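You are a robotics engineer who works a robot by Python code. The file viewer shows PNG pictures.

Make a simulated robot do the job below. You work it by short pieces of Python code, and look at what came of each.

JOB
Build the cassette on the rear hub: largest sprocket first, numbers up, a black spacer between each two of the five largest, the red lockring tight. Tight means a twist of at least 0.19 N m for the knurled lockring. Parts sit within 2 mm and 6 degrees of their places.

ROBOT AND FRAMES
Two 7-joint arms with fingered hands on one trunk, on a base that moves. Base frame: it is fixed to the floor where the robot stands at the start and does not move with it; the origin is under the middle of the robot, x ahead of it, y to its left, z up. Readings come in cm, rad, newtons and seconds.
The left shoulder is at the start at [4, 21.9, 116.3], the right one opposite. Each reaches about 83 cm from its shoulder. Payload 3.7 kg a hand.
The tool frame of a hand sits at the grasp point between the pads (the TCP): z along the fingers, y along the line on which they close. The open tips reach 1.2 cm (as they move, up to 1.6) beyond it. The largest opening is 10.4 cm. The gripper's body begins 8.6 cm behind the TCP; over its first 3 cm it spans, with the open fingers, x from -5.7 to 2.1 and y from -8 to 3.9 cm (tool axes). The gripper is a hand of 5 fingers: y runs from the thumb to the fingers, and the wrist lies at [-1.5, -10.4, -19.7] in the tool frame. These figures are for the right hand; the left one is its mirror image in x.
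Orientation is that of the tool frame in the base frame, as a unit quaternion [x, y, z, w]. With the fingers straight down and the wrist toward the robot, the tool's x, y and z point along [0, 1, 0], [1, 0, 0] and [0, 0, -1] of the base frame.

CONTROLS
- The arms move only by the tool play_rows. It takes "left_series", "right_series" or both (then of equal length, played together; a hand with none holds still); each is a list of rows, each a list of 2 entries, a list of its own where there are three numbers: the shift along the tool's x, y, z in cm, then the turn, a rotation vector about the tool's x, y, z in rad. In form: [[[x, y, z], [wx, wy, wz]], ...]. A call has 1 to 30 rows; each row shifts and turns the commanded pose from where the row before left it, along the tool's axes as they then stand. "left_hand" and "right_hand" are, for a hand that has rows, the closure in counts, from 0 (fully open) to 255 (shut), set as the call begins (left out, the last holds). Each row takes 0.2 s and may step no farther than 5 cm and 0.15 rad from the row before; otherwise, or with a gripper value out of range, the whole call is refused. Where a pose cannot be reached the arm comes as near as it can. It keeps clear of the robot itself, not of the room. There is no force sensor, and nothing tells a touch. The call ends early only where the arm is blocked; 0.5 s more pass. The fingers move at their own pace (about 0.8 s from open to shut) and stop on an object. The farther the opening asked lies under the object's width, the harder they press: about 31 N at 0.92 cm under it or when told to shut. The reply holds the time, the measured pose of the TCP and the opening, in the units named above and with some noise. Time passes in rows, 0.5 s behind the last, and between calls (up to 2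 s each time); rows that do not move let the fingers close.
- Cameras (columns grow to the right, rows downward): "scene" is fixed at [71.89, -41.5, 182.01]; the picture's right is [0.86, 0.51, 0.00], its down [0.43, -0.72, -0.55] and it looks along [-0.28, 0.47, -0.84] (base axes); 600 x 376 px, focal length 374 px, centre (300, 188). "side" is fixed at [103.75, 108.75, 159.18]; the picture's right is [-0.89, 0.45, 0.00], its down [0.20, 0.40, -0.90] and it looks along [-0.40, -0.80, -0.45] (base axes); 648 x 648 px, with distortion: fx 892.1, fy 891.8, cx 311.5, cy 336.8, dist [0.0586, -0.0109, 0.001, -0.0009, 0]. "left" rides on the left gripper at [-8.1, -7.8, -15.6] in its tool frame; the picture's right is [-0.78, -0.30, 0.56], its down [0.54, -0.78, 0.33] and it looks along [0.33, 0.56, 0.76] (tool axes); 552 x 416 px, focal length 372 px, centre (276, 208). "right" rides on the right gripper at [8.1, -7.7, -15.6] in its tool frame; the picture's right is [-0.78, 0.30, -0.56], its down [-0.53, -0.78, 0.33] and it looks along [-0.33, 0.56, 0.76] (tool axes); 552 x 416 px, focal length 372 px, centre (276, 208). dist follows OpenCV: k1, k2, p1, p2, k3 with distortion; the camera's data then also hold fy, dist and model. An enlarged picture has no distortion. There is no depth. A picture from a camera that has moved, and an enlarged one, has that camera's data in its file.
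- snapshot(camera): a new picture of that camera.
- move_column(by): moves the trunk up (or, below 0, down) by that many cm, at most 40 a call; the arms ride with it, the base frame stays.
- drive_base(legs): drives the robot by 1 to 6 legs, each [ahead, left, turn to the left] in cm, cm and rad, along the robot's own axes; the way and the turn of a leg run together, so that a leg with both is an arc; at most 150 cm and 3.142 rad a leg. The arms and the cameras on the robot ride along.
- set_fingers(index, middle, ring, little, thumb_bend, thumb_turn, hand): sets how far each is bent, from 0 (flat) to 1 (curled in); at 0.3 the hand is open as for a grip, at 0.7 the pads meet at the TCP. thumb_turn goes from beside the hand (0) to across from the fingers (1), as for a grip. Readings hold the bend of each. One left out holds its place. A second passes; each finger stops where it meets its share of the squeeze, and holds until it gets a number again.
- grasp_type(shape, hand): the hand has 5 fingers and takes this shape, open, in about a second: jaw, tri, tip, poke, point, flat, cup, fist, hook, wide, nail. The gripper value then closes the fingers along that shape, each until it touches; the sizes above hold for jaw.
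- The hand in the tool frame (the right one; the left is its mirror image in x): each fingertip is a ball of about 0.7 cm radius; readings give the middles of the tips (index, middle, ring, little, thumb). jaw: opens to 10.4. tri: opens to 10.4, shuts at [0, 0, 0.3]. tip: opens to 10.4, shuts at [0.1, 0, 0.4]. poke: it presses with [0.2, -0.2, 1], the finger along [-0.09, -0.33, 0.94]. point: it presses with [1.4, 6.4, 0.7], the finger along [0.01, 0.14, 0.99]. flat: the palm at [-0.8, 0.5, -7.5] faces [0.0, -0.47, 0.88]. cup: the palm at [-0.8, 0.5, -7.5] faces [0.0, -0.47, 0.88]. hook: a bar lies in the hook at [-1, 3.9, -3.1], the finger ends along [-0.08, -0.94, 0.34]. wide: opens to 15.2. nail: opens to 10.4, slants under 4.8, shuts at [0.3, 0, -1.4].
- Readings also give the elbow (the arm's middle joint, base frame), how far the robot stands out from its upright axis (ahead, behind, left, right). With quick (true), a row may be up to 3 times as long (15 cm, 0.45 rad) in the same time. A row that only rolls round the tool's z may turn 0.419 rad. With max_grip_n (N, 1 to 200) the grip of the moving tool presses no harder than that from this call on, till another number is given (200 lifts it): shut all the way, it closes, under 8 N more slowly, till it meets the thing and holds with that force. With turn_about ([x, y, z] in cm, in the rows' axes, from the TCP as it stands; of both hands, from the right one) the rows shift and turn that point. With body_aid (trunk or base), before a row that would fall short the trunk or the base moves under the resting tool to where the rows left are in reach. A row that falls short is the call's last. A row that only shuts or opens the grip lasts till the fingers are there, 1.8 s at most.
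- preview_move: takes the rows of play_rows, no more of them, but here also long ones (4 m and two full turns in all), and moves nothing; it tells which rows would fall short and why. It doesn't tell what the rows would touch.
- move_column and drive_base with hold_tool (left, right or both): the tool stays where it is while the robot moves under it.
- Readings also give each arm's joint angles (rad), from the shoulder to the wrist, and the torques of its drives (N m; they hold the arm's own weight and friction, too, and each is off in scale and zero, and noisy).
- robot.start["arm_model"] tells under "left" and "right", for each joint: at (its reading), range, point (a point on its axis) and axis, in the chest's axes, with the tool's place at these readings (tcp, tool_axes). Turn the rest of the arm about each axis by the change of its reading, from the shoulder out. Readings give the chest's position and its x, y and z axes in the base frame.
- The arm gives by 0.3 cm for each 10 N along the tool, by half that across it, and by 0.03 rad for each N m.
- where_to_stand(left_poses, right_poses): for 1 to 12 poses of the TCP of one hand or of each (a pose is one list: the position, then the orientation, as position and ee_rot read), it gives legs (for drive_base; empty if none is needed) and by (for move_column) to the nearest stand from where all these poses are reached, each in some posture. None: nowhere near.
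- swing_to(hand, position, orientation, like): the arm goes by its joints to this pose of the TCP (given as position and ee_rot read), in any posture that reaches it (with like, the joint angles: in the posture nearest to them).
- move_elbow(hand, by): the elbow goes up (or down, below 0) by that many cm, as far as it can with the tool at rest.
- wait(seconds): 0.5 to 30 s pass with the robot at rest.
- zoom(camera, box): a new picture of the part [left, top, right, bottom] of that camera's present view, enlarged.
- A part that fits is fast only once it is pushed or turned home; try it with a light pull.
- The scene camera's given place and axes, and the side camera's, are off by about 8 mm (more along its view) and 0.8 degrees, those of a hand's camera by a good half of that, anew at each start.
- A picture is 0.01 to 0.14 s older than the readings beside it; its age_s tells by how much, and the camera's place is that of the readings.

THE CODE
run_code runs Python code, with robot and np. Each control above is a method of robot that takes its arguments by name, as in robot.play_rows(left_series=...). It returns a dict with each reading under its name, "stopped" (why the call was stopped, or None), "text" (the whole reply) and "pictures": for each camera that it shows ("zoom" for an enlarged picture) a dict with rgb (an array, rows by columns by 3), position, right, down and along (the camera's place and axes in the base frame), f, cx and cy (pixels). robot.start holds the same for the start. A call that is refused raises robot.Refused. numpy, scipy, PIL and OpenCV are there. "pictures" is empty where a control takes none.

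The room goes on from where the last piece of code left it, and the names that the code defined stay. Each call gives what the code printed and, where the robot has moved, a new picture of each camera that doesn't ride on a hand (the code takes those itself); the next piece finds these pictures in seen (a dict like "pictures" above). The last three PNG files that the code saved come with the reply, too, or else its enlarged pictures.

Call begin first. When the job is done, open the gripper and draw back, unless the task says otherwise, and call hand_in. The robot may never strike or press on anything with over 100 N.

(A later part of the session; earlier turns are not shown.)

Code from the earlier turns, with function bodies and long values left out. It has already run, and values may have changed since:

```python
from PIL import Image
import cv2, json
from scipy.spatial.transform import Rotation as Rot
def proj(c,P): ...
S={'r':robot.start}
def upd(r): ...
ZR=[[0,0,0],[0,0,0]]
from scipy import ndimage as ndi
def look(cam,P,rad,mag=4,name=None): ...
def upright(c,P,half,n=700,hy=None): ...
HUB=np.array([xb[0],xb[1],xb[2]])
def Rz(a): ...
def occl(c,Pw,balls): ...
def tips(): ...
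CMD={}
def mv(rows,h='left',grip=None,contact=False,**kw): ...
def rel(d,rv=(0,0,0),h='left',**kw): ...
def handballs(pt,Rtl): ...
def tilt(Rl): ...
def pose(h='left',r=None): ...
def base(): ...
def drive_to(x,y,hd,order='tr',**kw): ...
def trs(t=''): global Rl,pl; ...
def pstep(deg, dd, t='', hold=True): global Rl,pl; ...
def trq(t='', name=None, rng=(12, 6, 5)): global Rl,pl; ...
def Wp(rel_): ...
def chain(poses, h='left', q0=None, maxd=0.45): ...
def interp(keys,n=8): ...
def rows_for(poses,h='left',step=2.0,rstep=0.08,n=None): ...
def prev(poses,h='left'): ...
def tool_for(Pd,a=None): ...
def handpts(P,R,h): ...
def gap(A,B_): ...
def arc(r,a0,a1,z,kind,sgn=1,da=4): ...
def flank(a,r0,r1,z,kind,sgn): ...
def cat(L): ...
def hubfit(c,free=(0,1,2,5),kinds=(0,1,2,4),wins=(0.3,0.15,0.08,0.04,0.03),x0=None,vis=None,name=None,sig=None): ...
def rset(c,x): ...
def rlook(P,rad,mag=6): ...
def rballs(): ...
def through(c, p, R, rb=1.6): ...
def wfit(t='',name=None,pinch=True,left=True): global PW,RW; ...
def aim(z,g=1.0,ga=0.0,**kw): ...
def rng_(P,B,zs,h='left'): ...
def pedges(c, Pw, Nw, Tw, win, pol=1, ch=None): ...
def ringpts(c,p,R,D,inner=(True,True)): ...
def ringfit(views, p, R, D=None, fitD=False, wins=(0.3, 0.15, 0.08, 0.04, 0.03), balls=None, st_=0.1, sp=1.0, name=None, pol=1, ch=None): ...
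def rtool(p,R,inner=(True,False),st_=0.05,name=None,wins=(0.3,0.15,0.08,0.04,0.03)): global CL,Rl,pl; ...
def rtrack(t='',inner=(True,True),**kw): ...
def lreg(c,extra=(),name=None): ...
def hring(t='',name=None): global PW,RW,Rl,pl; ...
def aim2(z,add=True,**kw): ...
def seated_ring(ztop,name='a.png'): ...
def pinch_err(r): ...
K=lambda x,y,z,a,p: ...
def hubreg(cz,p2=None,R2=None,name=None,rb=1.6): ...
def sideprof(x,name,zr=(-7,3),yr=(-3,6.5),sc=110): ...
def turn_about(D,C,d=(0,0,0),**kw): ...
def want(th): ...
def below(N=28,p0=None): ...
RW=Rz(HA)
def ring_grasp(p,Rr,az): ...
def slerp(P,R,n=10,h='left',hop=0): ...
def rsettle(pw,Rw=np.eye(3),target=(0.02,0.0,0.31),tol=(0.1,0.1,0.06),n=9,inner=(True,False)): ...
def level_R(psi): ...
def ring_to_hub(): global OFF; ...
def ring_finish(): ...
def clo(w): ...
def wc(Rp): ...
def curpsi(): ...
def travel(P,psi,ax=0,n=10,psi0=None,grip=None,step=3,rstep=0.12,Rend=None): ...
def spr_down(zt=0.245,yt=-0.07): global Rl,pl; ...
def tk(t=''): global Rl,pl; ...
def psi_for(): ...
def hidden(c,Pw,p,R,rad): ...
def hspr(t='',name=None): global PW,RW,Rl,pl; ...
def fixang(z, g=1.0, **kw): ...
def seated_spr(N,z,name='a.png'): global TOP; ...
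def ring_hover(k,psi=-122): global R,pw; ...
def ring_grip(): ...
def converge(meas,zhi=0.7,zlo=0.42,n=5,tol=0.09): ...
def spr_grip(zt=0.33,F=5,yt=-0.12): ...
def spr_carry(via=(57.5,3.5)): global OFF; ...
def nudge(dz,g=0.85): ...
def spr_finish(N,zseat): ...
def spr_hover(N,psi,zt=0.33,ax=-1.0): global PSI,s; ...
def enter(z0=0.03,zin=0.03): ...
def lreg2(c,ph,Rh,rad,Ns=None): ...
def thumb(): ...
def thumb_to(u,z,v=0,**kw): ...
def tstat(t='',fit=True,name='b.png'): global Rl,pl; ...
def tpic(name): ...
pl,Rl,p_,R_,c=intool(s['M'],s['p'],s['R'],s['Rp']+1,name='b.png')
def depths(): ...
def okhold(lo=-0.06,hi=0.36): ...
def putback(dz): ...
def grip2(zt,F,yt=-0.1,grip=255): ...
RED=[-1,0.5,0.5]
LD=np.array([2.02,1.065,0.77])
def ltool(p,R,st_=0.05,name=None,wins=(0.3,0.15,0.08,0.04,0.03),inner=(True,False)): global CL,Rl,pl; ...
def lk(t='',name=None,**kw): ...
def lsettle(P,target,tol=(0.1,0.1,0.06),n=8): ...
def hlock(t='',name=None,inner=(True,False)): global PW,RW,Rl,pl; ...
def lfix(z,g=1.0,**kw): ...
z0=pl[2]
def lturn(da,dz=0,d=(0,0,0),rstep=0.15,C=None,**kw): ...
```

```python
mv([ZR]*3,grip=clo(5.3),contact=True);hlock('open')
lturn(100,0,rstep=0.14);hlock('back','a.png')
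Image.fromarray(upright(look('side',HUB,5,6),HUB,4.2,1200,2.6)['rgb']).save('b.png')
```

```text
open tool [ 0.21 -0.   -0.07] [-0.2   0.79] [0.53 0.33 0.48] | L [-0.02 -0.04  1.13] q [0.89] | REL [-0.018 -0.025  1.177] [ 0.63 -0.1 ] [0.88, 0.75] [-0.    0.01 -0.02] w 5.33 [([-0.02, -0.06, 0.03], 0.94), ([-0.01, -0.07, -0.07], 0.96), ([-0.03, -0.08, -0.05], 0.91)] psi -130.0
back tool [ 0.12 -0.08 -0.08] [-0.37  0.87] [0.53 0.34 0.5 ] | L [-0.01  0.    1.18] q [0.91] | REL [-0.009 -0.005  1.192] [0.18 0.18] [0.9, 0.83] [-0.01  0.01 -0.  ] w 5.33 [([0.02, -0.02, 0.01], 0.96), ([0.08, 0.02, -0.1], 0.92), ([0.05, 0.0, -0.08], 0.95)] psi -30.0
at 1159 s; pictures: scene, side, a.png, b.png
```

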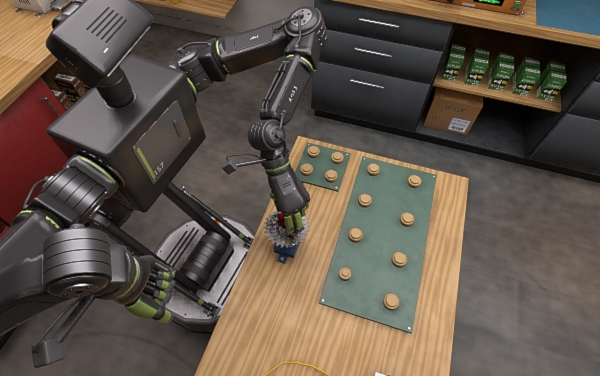

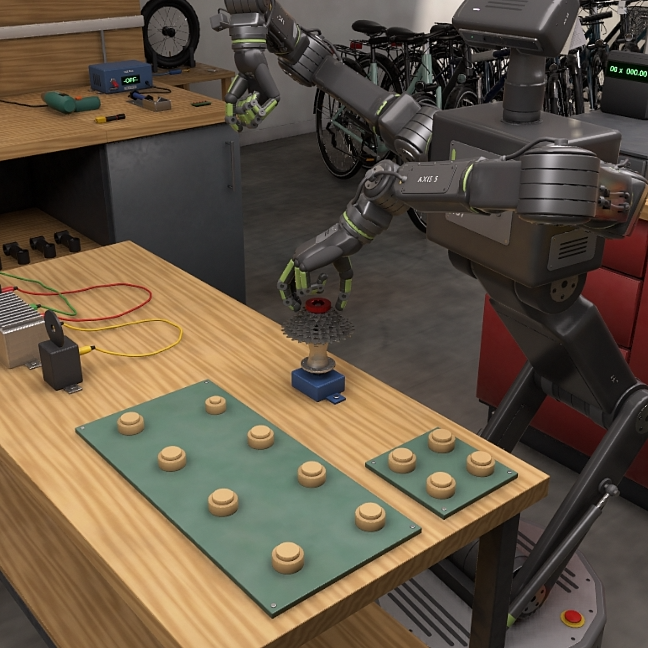

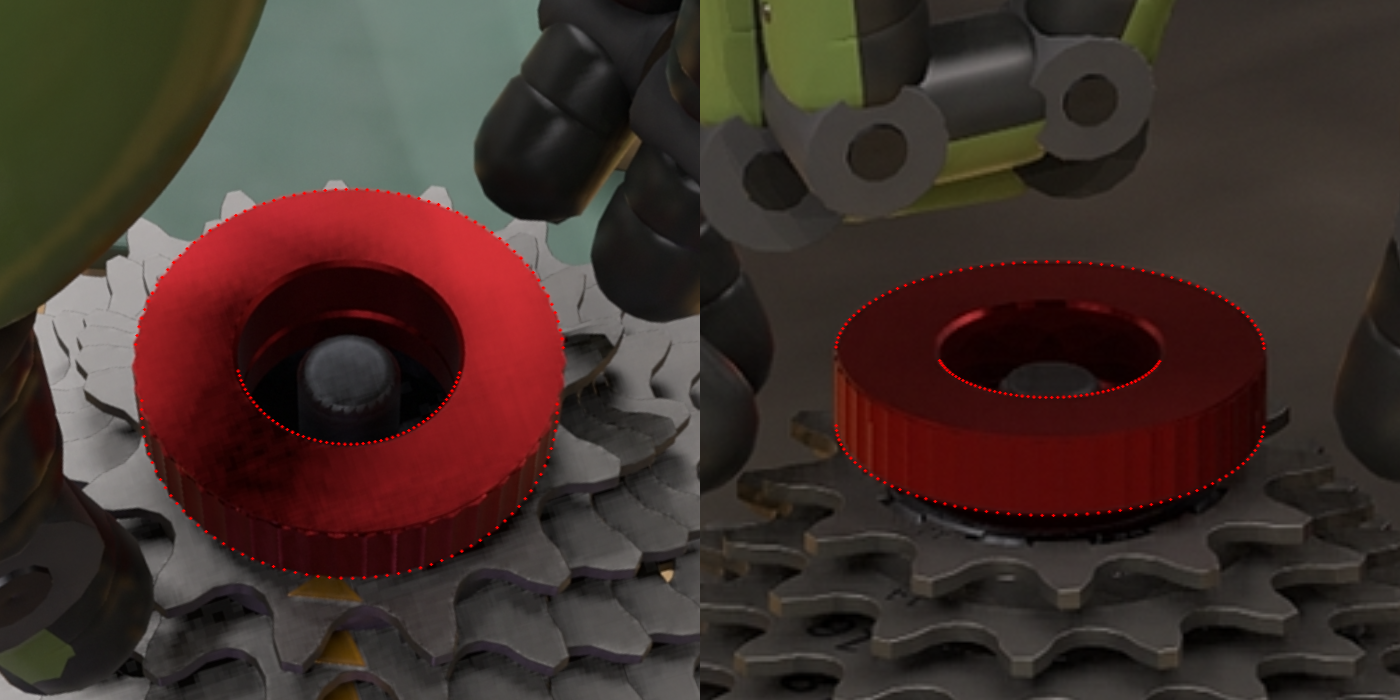

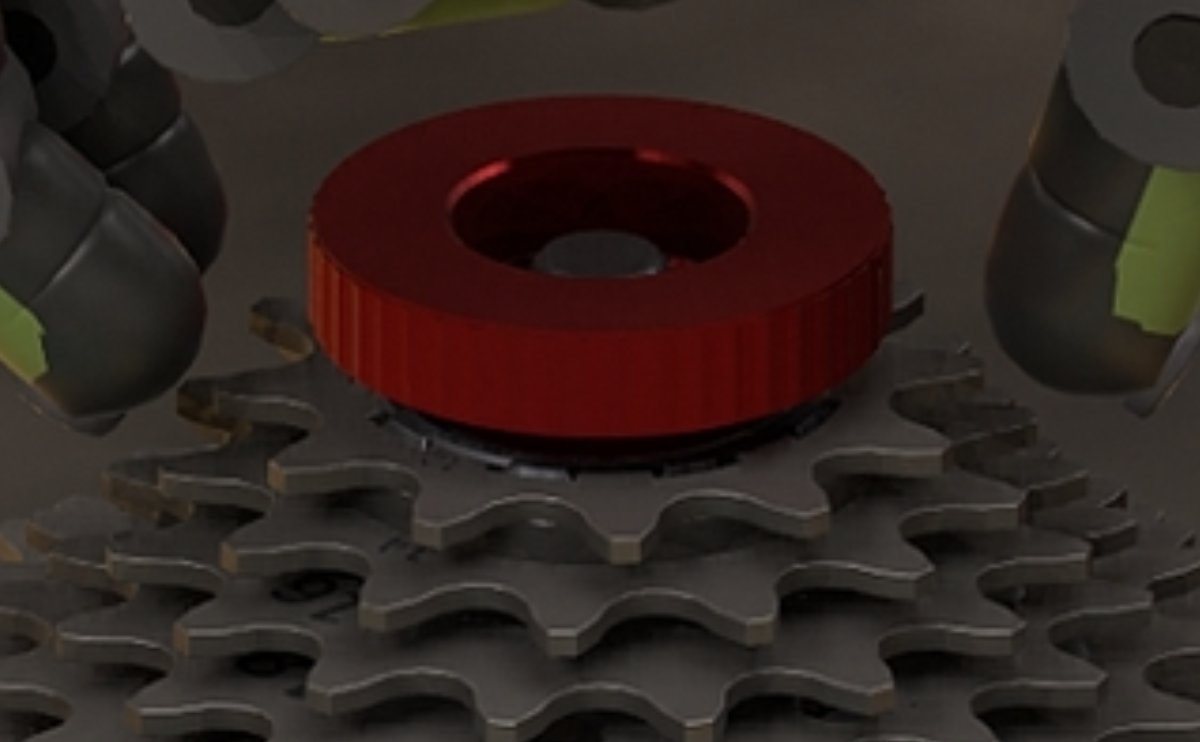

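```python
LZ=[1.19]
def lz(n=3,t=''):
    zs=[];B=handballs(*pose())
    for i in range(n):
        c=look('side',HUB+[0,0,0.7],3.2,6);p=HUB+[-0.012,-0.01,LZ[-1]];R=np.eye(3)
        for win in(0.15,0.06,0.03,0.03):
            G=ringpts(c,p,R,LD,(True,False));Pw=p+G[0]*LD[G[1]][:,None]-np.outer(G[2],[0,0,LD[2]])
            e,nn,w,sc=pedges(c,Pw,G[3],np.cross([0,0,1],G[3]),win,1,RED);w=w*occl(c,Pw,B);k=w>0
            J=np.stack([((proj(c,Pw+d*0.01)-proj(c,Pw))*nn).sum(1)/0.01 for d in(np.array([0,0,1.]),c['right'])],1)[k]/sc[k,None];r=(((e-proj(c,Pw))*nn).sum(1)/sc)[k];ww=w[k]
            x=np.zeros(2)
            for it in range(5):
                u=(r-J@x)/(0.4*win);W=ww/(1+u*u);x=np.linalg.solve((J*W[:,None]).T@J+1e-3*np.eye(2),(J*W[:,None]).T@r)
            p=p+[0,0,x[0]]+x[1]*c['right']
        zs.append(p[2]-HUB[2])
    LZ.append(float(np.mean(zs)));print(t,'LZ %.4f'%LZ[-1],np.round(zs,3),'n',k.sum());return LZ[-1]
lz(t='start')
def lcentre(zt,tol=(0.1,0.1,0.06),n=4,yt=0.0):
    for i in range(n+1):
        p_,R_,q=ltool(HUB+[0,0,LZ[-1]],np.eye(3),st_=0.005);e=pl-np.array([0.03,yt,zt]);print('  c',pl.round(2),tilt(Rl),q)
        if (np.abs(e)<tol).all() or i==n: break
        d=CMD['left'][1]@e*0.75
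        if np.linalg.norm(d)<0.14: rel([0,0,0.25],contact=True);rel(d-[0,0,0.25],contact=True)
        else: rel(d,contact=True)
lturn(75,0.1,rstep=0.14);lcentre(0.1)
mv([ZR]*2,grip=clo(4.2),contact=True);lk('pre')
mv([ZR]*3,grip=255,contact=True,max_grip_n=3);lk('closed');upd(robot.wait(seconds=1));lk('held')
lturn(-75,-0.03,rstep=0.1);lk('t');lz()
lturn(-100,-0.05,rstep=0.1);lk('t',name='a.png');lz()
```

```text
start LZ 1.1961 [1.196 1.196 1.196] n 171
  c [ 0.05 -0.04 -0.04] [0.05 0.65] 0.87
  c [-0.04 -0.02  0.16] [0.04 0.73] 0.86
pre tool [-0.04 -0.    0.1 ] [0.43 0.34] depth [0.39 0.2  0.26] w 4.22 | world [ 46.06  -6.09 100.72] [-0.57  0.04] q 0.82
closed tool [-0.04 -0.02  0.05] [0.66 0.02] depth [0.43 0.31 0.39] w 3.7 | world [ 46.05  -6.12 100.76] [-0.95 -0.01] q 0.84
held tool [-0.05 -0.03  0.05] [ 0.65 -0.15] depth [0.43 0.31 0.38] w 3.7 | world [ 46.05  -6.13 100.76] [-1.07 -0.15] q 0.85
t tool [0.11 0.04 0.  ] [-0.13  0.57] depth [0.42 0.45 0.42] w 3.18 | world [ 46.15  -6.14 100.97] [0.16 0.31] q 0.97
 LZ 1.1761 [1.176 1.175 1.177] n 124
t tool [ 0.27 -0.1   0.16] [-0.56  0.92] depth [0.28 0.08 0.25] w 2.87 | world [ 46.29  -6.29 100.81] [ 0.15 -0.01] q 0.96
 LZ 1.1595 [1.159 1.16  1.159] n 77
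at 1173 s; pictures: scene, side, a.png
```

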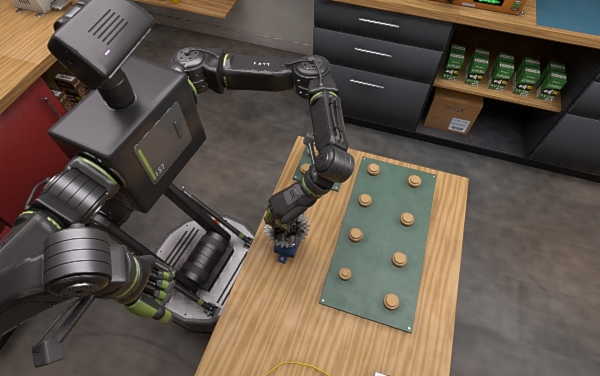

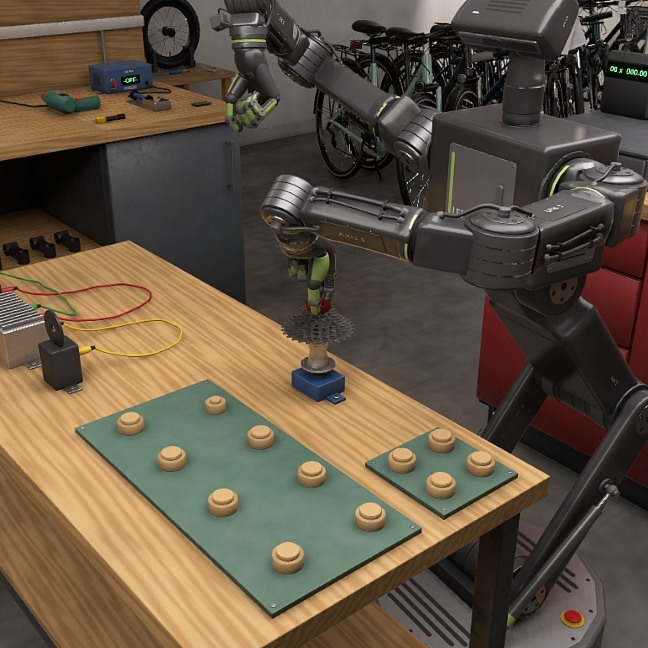

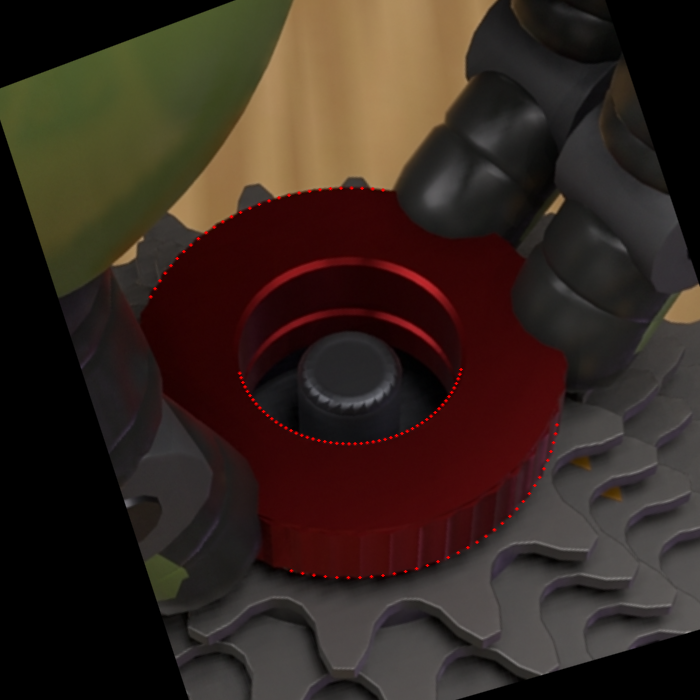

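```python
def lback(zt=0.1):
    mv([ZR]*3,grip=clo(5.0),contact=True)
    lturn(-30-curpsi(),0.08,rstep=0.145);z=lz(t='free')
    lturn(45-curpsi(),0,rstep=0.145);lcentre(zt);return z
def lstroke(w=3.3,F=6,dz=-0.05):
    mv([ZR]*4,grip=clo(w),contact=True,max_grip_n=F);lk('closed')
    lturn(-75,dz*0.4,rstep=0.12);lk('t');lz(1)
    lturn(-105,dz*0.6,rstep=0.12);lk('t',name='a.png')
lback(0.08);lstroke();lback(0.08);print(np.round(LZ,4))
```

```text
free LZ 1.1616 [1.161 1.162 1.162] n 172
  c [-0.04  0.01  0.24] [-0.33  0.7 ] 0.88
  c [ 0.03 -0.07  0.16] [-0.16  0.59] 0.84
  c [0.02 0.04 0.1 ] [-0.16  0.64] 0.83
closed tool [0.05 0.05 0.04] [0.19 0.15] depth [0.37 0.34 0.33] w 3.57 | world [ 46.17  -6.09 100.82] [-0.62 -0.06] q 0.89
t tool [ 0.12 -0.01  0.04] [0.03 0.15] depth [0.42 0.32 0.29] w 3.31 | world [ 46.15  -6.21 100.81] [-0.16  0.71] q 0.91
 LZ 1.1467 [1.147] n 125
t tool [ 0.21 -0.19  0.15] [-0.13  0.77] depth [0.3  0.28 0.23] w 3.33 | world [ 46.26  -6.17 100.62] [ 0.29 -0.02] q 0.9
free LZ 1.1441 [1.144 1.144 1.144] n 170
  c [-0.07  0.09  0.16] [-0.07  0.82] 0.87
  c [ 0.14 -0.02  0.19] [-0.11  0.9 ] 0.85
  c [ 0.06 -0.01  0.08] [-0.07  0.86] 0.86
[1.19   1.1961 1.1761 1.1595 1.1616 1.1467 1.1441]
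at 1201 s; pictures: scene, side, a.png
```

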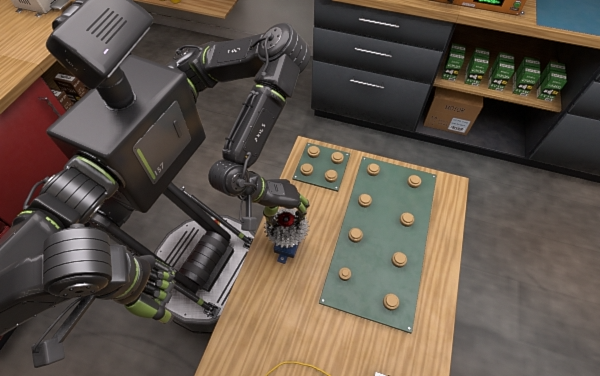

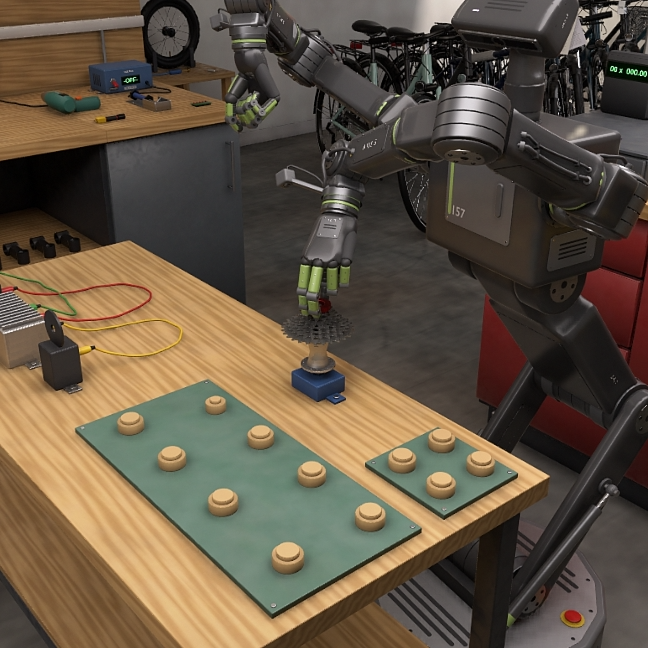

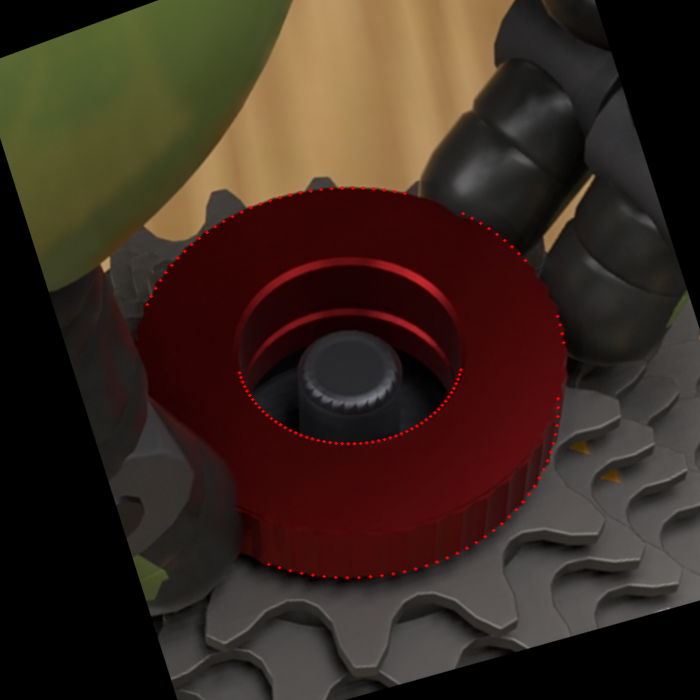

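```python
for F in(6,10,16):
    mv([ZR]*4,grip=255,contact=True,max_grip_n=F);lk('F%d'%F);upd(robot.wait(seconds=1));lk('  held',name='a.png');print(tips()[[0,1,4]].tolist())
    if S['r']['left_width']<2.8: break
```

```text
F6 tool [0.11 0.01 0.11] [0.46 0.32] depth [0.36 0.27 0.26] w 2.84 | world [ 46.16  -6.22 100.87] [-0.81  0.08] q 0.9
  held tool [ 0.11 -0.    0.12] [0.28 0.33] depth [0.27 0.27 0.25] w 2.84 | world [ 46.15  -6.21 100.87] [-0.71 -0.07] q 0.93
[[-1.07, 1.85, 0.34], [0.89, 2.36, 0.35], [-0.02, -2.12, 0.31]]
F10 tool [0.13 0.02 0.16] [0.03 0.43] depth [0.37 0.09 0.2 ] w 2.64 | world [ 46.18  -6.16 100.84] [-0.53 -0.16] q 0.96
  held tool [0.13 0.03 0.13] [0.33 0.46] depth [0.41 0.11 0.22] w 2.62 | world [ 46.21  -6.13 100.86] [-0.68  0.1 ] q 0.93
[[-1.04, 1.88, 0.49], [1.05, 2.11, 0.21], [0.15, -2.13, 0.29]]
at 1206 s; pictures: scene, side, a.png
```

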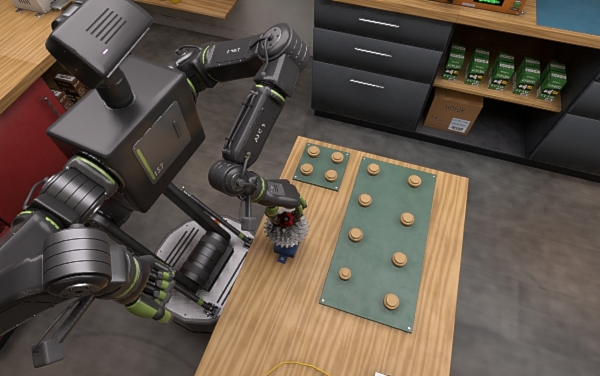

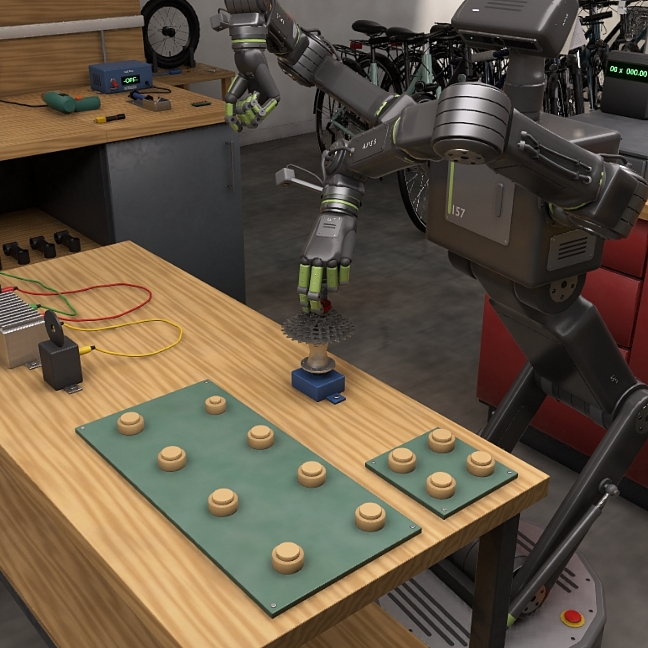

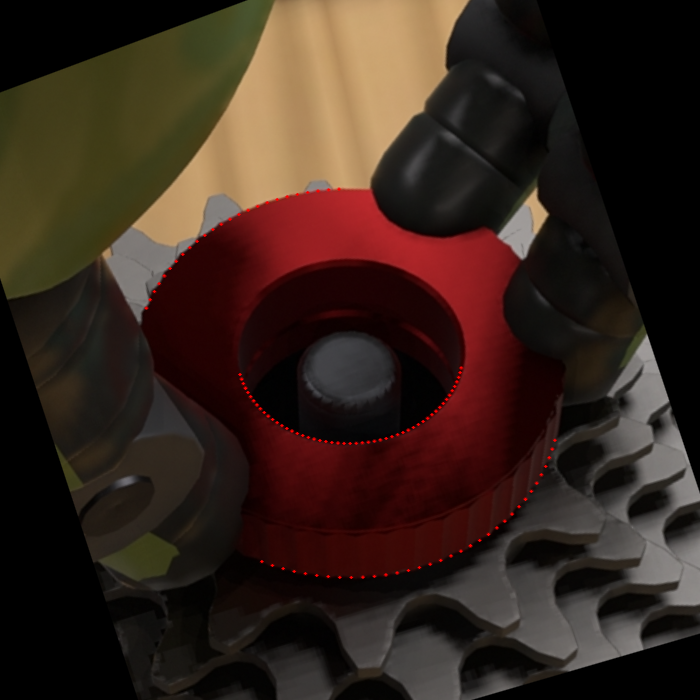

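```python
def tq(): return np.array(S['r']['left_joint torques'] if 'left_joint torques' in S['r'] else S['r']['left_joint_torques'])
print(list(S['r'].keys()))
print('tq',tq())
for da,dz in((-30,-0.1),(-45,-0.03),(-45,-0.03),(-55,-0.05)):
    lturn(da,dz,rstep=0.1);lk('psi %.0f'%curpsi(),name='a.png');lz(1);print('   tq',tq())
    if S['r']['left_width']<2.2: break
```

```text
['stopped', 'text', 'clock', 'left_position', 'left_ee_rot', 'left_width', 'left_shape', 'left_bend', 'left_fingertips', 'left_joint angles', 'left_joint torques', 'left_elbow', 'right_position', 'right_ee_rot', 'right_width', 'right_shape', 'right_bend', 'right_fingertips', 'right_joint angles', 'right_joint torques', 'right_elbow', 'trunk travel left (down, up)', 'robot x, y, heading', 'stands out', 'chest position', 'chest axes', 'pictures']
tq [ 1.203e+01  3.160e+00  1.710e+00 -1.300e+00  1.000e-02 -7.100e-01
  2.000e-02]
psi 15 tool [0.11 0.12 0.2 ] [-0.26  0.47] depth [0.28 0.08 0.18] w 2.56 | world [ 46.15  -6.16 100.83] [-0.43 -0.12] q 0.93
 LZ 1.1302 [1.13] n 70
   tq [ 1.12e+01  2.11e+00  1.77e+00 -1.25e+00 -1.00e-02 -3.60e-01 -3.00e-02]
psi -30 tool [0.18 0.05 0.13] [-0.12  0.85] depth [0.39 0.14 0.24] w 2.55 | world [ 46.25  -6.15 100.84] [-0.12  0.37] q 0.94
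 LZ 1.1178 [1.118] n 114
   tq [10.77 -0.14  2.66 -1.06 -0.23  0.15 -0.02]
psi -75 tool [0.22 0.04 0.24] [-0.72  1.03] depth [0.27 0.03 0.14] w 2.54 | world [ 46.17  -6.11 100.68] [-0.16  0.19] q 0.92
 LZ 1.1027 [1.103] n 77
   tq [12.07 -0.67  3.28 -0.32  0.22  0.29  0.02]
psi -130 tool [ 0.18 -0.04  0.16] [-0.28  1.39] depth [0.35 0.08 0.23] w 2.53 | world [ 46.14  -6.13 100.67] [-0.02 -0.12] q 0.95
 LZ 1.0929 [1.093] n 77
   tq [13.96 -1.01  3.32  0.27  0.54  0.14  0.  ]
at 1219 s; pictures: scene, side, a.png
```

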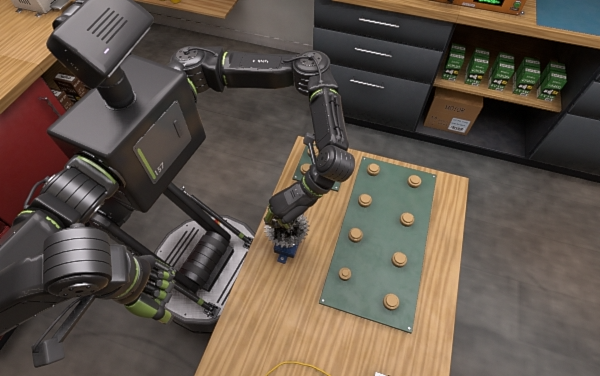

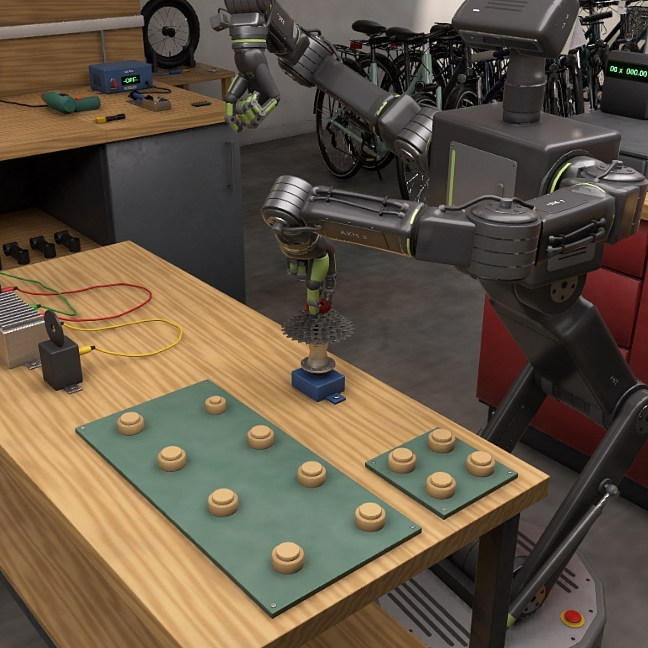

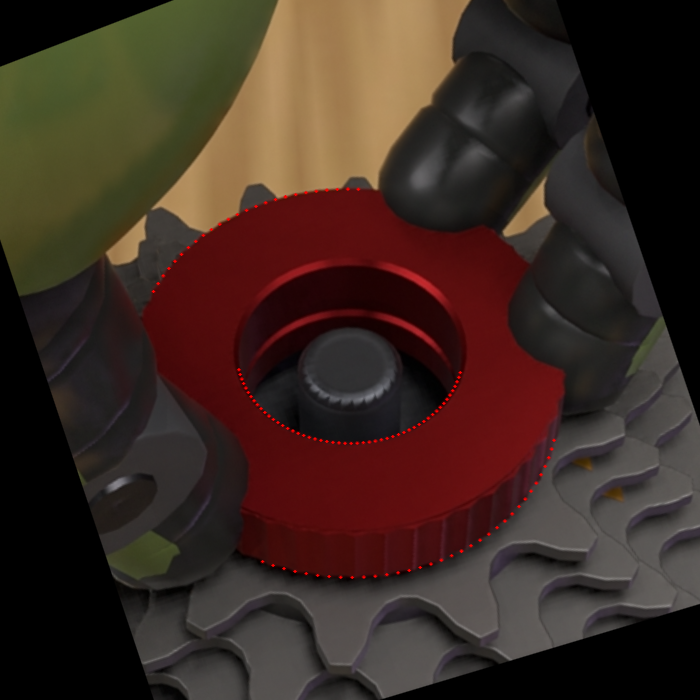

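```python
LOG=[]
def zt_for():
    # top face in tool z so that the tip balls stay clear of the 12
    return max(0.1,0.40-(LZ[-1]-0.70))
def lstroke(F=9,parts=((-60,-0.04),(-60,-0.04),(-60,-0.04))):
    mv([ZR]*4,grip=255,contact=True,max_grip_n=F);lk('closed')
    for da,dz in parts:
        z0=LZ[-1];e=pl-np.array([0.08,0.0,zt_for()]);d=CMD['left'][1]@np.clip(e*0.6,-0.12,0.12)
        lturn(da,dz*0.5,d=d,rstep=0.11);lk('psi %.0f'%curpsi(),name='a.png');z=lz(1);t=tq();LOG.append((curpsi(),z,t));print('   adv %.3f tq'%(z0-z),t[4:])
        if abs(t[6])>0.12 or S['r']['left_width']<2.1: return False
    return True
for i in range(2):
    lback(zt_for())
    if not lstroke(): break
```

```text
free LZ 1.0950 [1.095 1.095 1.095] n 170
  c [ 0.04  0.   -0.  ] [-0.17  0.56] 0.86
  c [ 0.03 -0.01  0.09] [-0.13  0.6 ] 0.84
closed tool [0.1  0.01 0.15] [0.32 0.2 ] depth [0.47 0.21 0.15] w 2.81 | world [ 46.23  -6.25 100.73] [-0.72  0.09] q 0.94
psi -15 tool [0.07 0.08 0.14] [0.14 0.42] depth [0.39 0.21 0.26] w 2.71 | world [ 46.19  -6.12 100.67] [-0.13  0.53] q 0.92
 LZ 1.0783 [1.078] n 104
   adv 0.017 tq [-0.54 -0.32 -0.01]
psi -75 tool [0.16 0.08 0.27] [-0.36  0.51] depth [0.3  0.08 0.11] w 2.71 | world [ 46.18  -6.2  100.71] [-0.01  0.45] q 0.92
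 LZ 1.0555 [1.055] n 83
   adv 0.023 tq [-0.1   0.6   0.04]
psi -135 tool [ 0.17 -0.07  0.27] [-0.18  1.18] depth [0.18 0.03 0.1 ] w 2.58 | world [ 46.36  -6.29 100.73] [0.17 0.12] q 0.96
 LZ 1.0385 [1.039] n 70
   adv 0.017 tq [1.57 0.14 0.1 ]
free LZ 1.0451 [1.045 1.045 1.045] n 170
  c [0.05 0.02 0.25] [0.12 0.74] 0.87
  c [0.11 0.04 0.17] [0.12 0.76] 0.88
  c [ 0.01 -0.03  0.09] [0.1 0.7] 0.84
closed tool [ 0.09 -0.02  0.24] [0.4  0.34] depth [0.34 0.07 0.12] w 2.68 | world [ 46.16  -6.22 100.67] [-0.61  0.09] q 0.98
psi -15 tool [0.11 0.03 0.16] [0.26 0.72] depth [0.42 0.16 0.26] w 2.52 | world [ 46.21  -6.14 100.74] [-0.08  0.7 ] q 0.95
 LZ 1.0251 [1.025] n 115
   adv 0.020 tq [ 0.42 -0.11 -0.04]
psi -75 tool [ 0.22 -0.04  0.28] [-0.59  0.99] depth [0.25 0.12 0.19] w 2.49 | world [ 46.25  -6.22 100.67] [-0.33  0.4 ] q 0.88
 LZ 1.0069 [1.007] n 84
   adv 0.018 tq [-0.01  0.16 -0.05]
psi -135 tool [ 0.33 -0.09  0.31] [-0.06  1.04] depth [ 0.07 -0.01  0.08] w 2.78 | world [ 46.1   -6.32 100.69] [0.12 0.15] q 0.93
 LZ 0.9939 [0.994] n 71
   adv 0.013 tq [ 0.33 -0.14  0.03]
at 1262 s; pictures: scene, side, a.png
```

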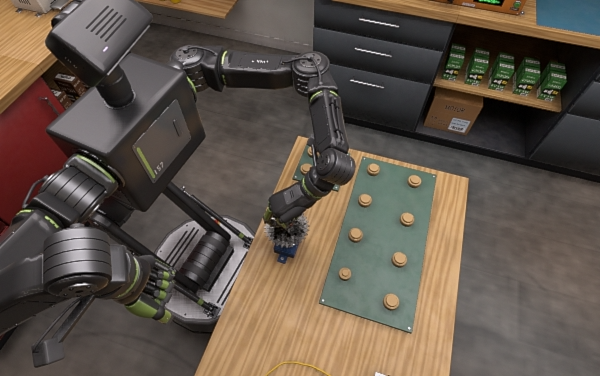

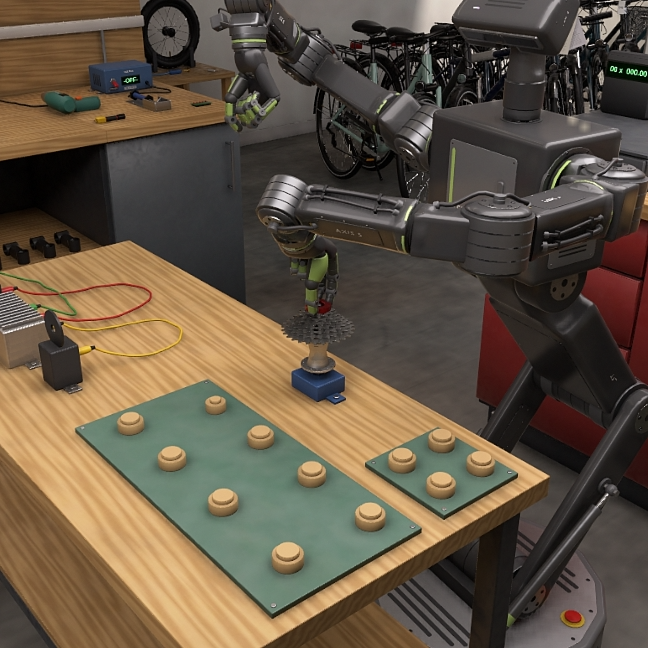

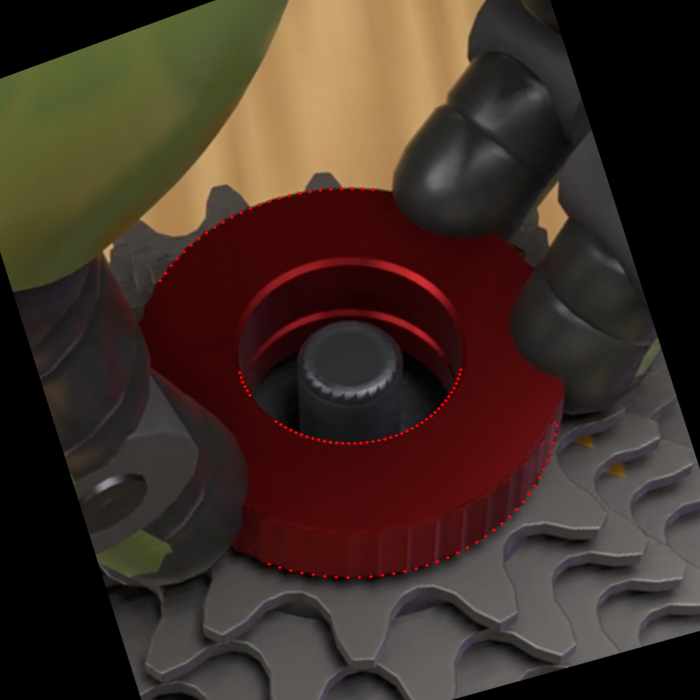

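```python
for i in range(2):
    lback(zt_for())
    if not lstroke(F=8): break
Image.fromarray(upright(look('side',HUB,5,6),HUB,4.2,1200,2.6)['rgb']).save('b.png')
```

```text
free LZ 0.9946 [0.995 0.994 0.995] n 171
  c [-0.11 -0.09 -0.09] [-0.16  0.78] 0.88
  c [ 0.02 -0.03  0.02] [-0.09  0.66] 0.87
  c [0.04 0.12 0.05] [-0.19  0.75] 0.87
  c [ 0.08 -0.09  0.1 ] [-0.26  0.64] 0.81
closed tool [ 0.16 -0.02  0.33] [-0.14  0.18] depth [ 0.08  0.01 -0.01] w 3.19 | world [ 46.01  -6.1  100.61] [-0.37 -0.25] q 0.9
psi -15 tool [ 0.13 -0.03  0.25] [0.2  0.77] depth [0.26 0.17 0.12] w 2.8 | world [ 46.23  -6.17 100.67] [0.09 0.55] q 0.93
 LZ 0.9743 [0.974] n 119
   adv 0.020 tq [-0.15 -0.18  0.  ]
psi -75 tool [0.19 0.05 0.35] [-0.42  0.73] depth [ 0.14 -0.02  0.02] w 2.8 | world [ 46.22  -6.13 100.48] [0.21 0.24] q 0.9
 LZ 0.9551 [0.955] n 88
   adv 0.019 tq [-0.17  0.11 -0.01]
psi -135 tool [ 0.19 -0.04  0.35] [-0.62  1.09] depth [ 0.13 -0.01  0.03] w 2.81 | world [ 46.22  -6.22 100.61] [0.12 0.23] q 0.96
 LZ 0.9439 [0.944] n 76
   adv 0.011 tq [ 0.17  0.16 -0.06]
free LZ 0.9467 [0.946 0.946 0.947] n 171
  c [ 0.05 -0.    0.06] [-0.18  0.5 ] 0.85
  c [-0.   -0.04  0.22] [-0.24  0.51] 0.87
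  c [ 0.02 -0.03  0.18] [-0.25  0.51] 0.88
closed tool [0.06 0.09 0.33] [0.08 0.08] depth [0.14 0.04 0.08] w 2.92 | world [ 46.18  -6.17 100.48] [-0.53 -0.11] q 0.95
psi -15 tool [0.1  0.06 0.2 ] [0.1  0.69] depth [0.26 0.16 0.22] w 3.0 | world [ 46.22  -6.18 100.53] [0.07 0.69] q 0.95
 LZ 0.9276 [0.928] n 118
   adv 0.019 tq [-0.49 -0.07  0.02]
psi -75 tool [0.09 0.08 0.34] [-0.41  0.6 ] depth [0.12 0.03 0.01] w 2.99 | world [ 46.13  -6.25 100.49] [0.09 0.36] q 0.88
 LZ 0.9114 [0.911] n 91
   adv 0.016 tq [-0.51  0.46 -0.04]
psi -135 tool [0.23 0.03 0.45] [-0.16  0.99] depth [-0.08 -0.26 -0.12] w 3.03 | world [ 46.09  -6.36 100.44] [0.1  0.41] q 0.95
 LZ 0.8908 [0.891] n 71
   adv 0.021 tq [0.15 0.04 0.01]
at 1310 s; pictures: scene, side, a.png, b.png
```

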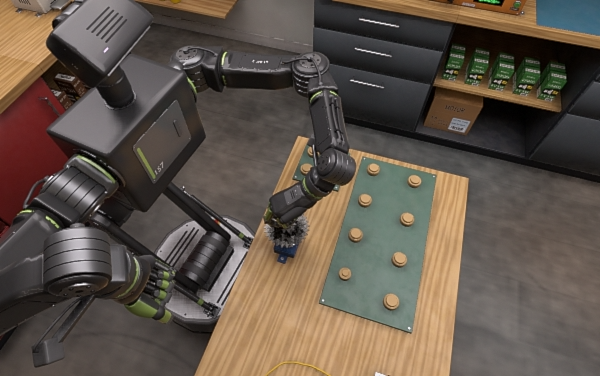

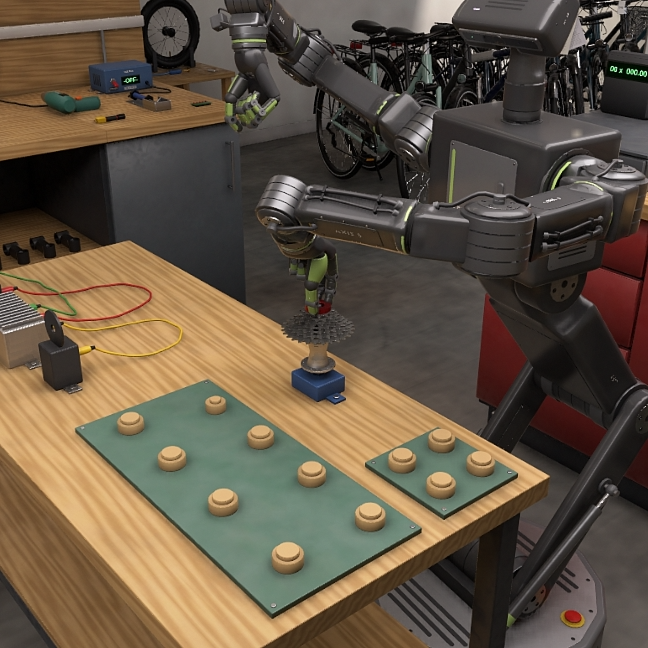

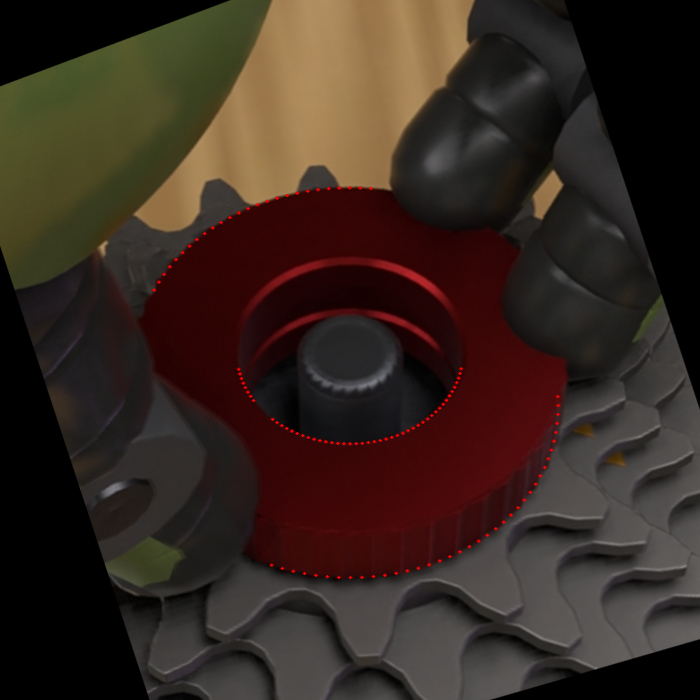

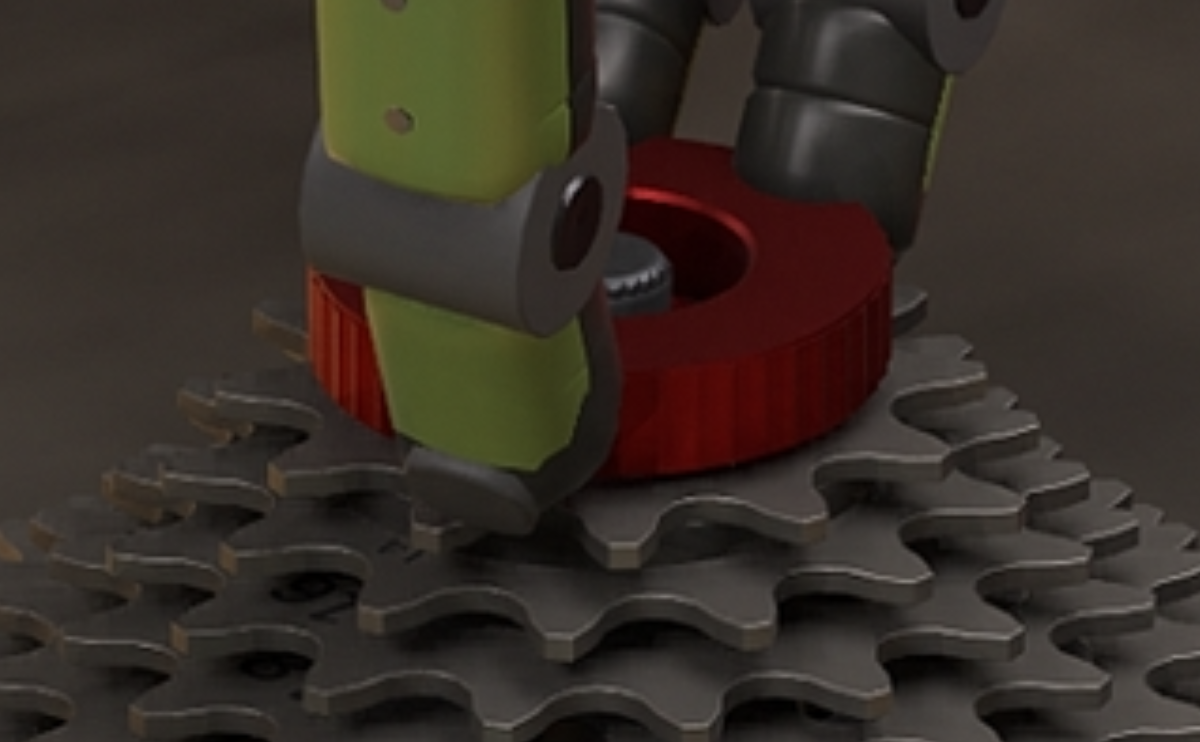

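```python
mv([ZR]*3,grip=clo(5.0),contact=True);lturn(-30-curpsi(),0.35,rstep=0.145);lz(t='free')
def unwrap(c,P,half=75,r=2.0):
    v=c['position']-P;a0=np.degrees(np.arctan2(v[1],v[0]));th=np.arange(np.round(a0)-half,np.round(a0)+half,0.25);zz=np.linspace(0.05,-0.85,40)
    W=P+np.stack([r*np.cos(np.radians(th))[None].repeat(len(zz),0),r*np.sin(np.radians(th))[None].repeat(len(zz),0),zz[:,None].repeat(len(th),1)],-1)
    uv=proj(c,W.reshape(-1,3)).reshape(len(zz),len(th),2)-0.5
    return th,zz,cv2.remap(c['rgb'].astype(np.float32),uv[...,0].astype(np.float32),uv[...,1].astype(np.float32),cv2.INTER_CUBIC),W
P=HUB+[-0.012,-0.01,LZ[-1]]
cs=look('side',P,3.2,6);th,zz,im,W=unwrap(cs,P)
p_,R_,q=ltool(P,np.eye(3),st_=0.005);cl=look('left',p_,2.6,6);th2,_,im2,_=unwrap(cl,p_)
for t_,i_ in((th,im),(th2,im2)):
    pr=np.log(i_[8:30,:,0].mean(0)+3);pr=pr-ndi.gaussian_filter1d(pr,16);w=np.hanning(len(pr))
    print([(N,round(float(abs((pr*w*np.exp(-1j*N*np.radians(t_))).sum())/w.sum()),4)) for N in(24,30,32,36,40,42,44,45,46,48,50,52,54,56,60,64,72,80,96)])
Image.fromarray(np.clip(cv2.resize(np.concatenate([im,im2]),(1500,400))*2,0,255).astype(np.uint8)).save('a.png')
Image.fromarray(upright(look('side',HUB,5,6),HUB,4.2,1200,2.6)['rgb']).save('b.png')
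```

```text
free LZ 0.8970 [0.897 0.897 0.897] n 171
[(24, 0.0012), (30, 0.0007), (32, 0.002), (36, 0.0038), (40, 0.003), (42, 0.008), (44, 0.0094), (45, 0.0096), (46, 0.0111), (48, 0.0093), (50, 0.0062), (52, 0.0031), (54, 0.0001), (56, 0.0017), (60, 0.0009), (64, 0.0017), (72, 0.0006), (80, 0.001), (96, 0.0016)]
[(24, 0.0061), (30, 0.0058), (32, 0.0098), (36, 0.0054), (40, 0.0183), (42, 0.0161), (44, 0.0197), (45, 0.0231), (46, 0.0241), (48, 0.0171), (50, 0.008), (52, 0.004), (54, 0.0077), (56, 0.0081), (60, 0.0065), (64, 0.0035), (72, 0.0047), (80, 0.0049), (96, 0.015)]
at 1316 s; pictures: scene, side, a.png, b.png
```

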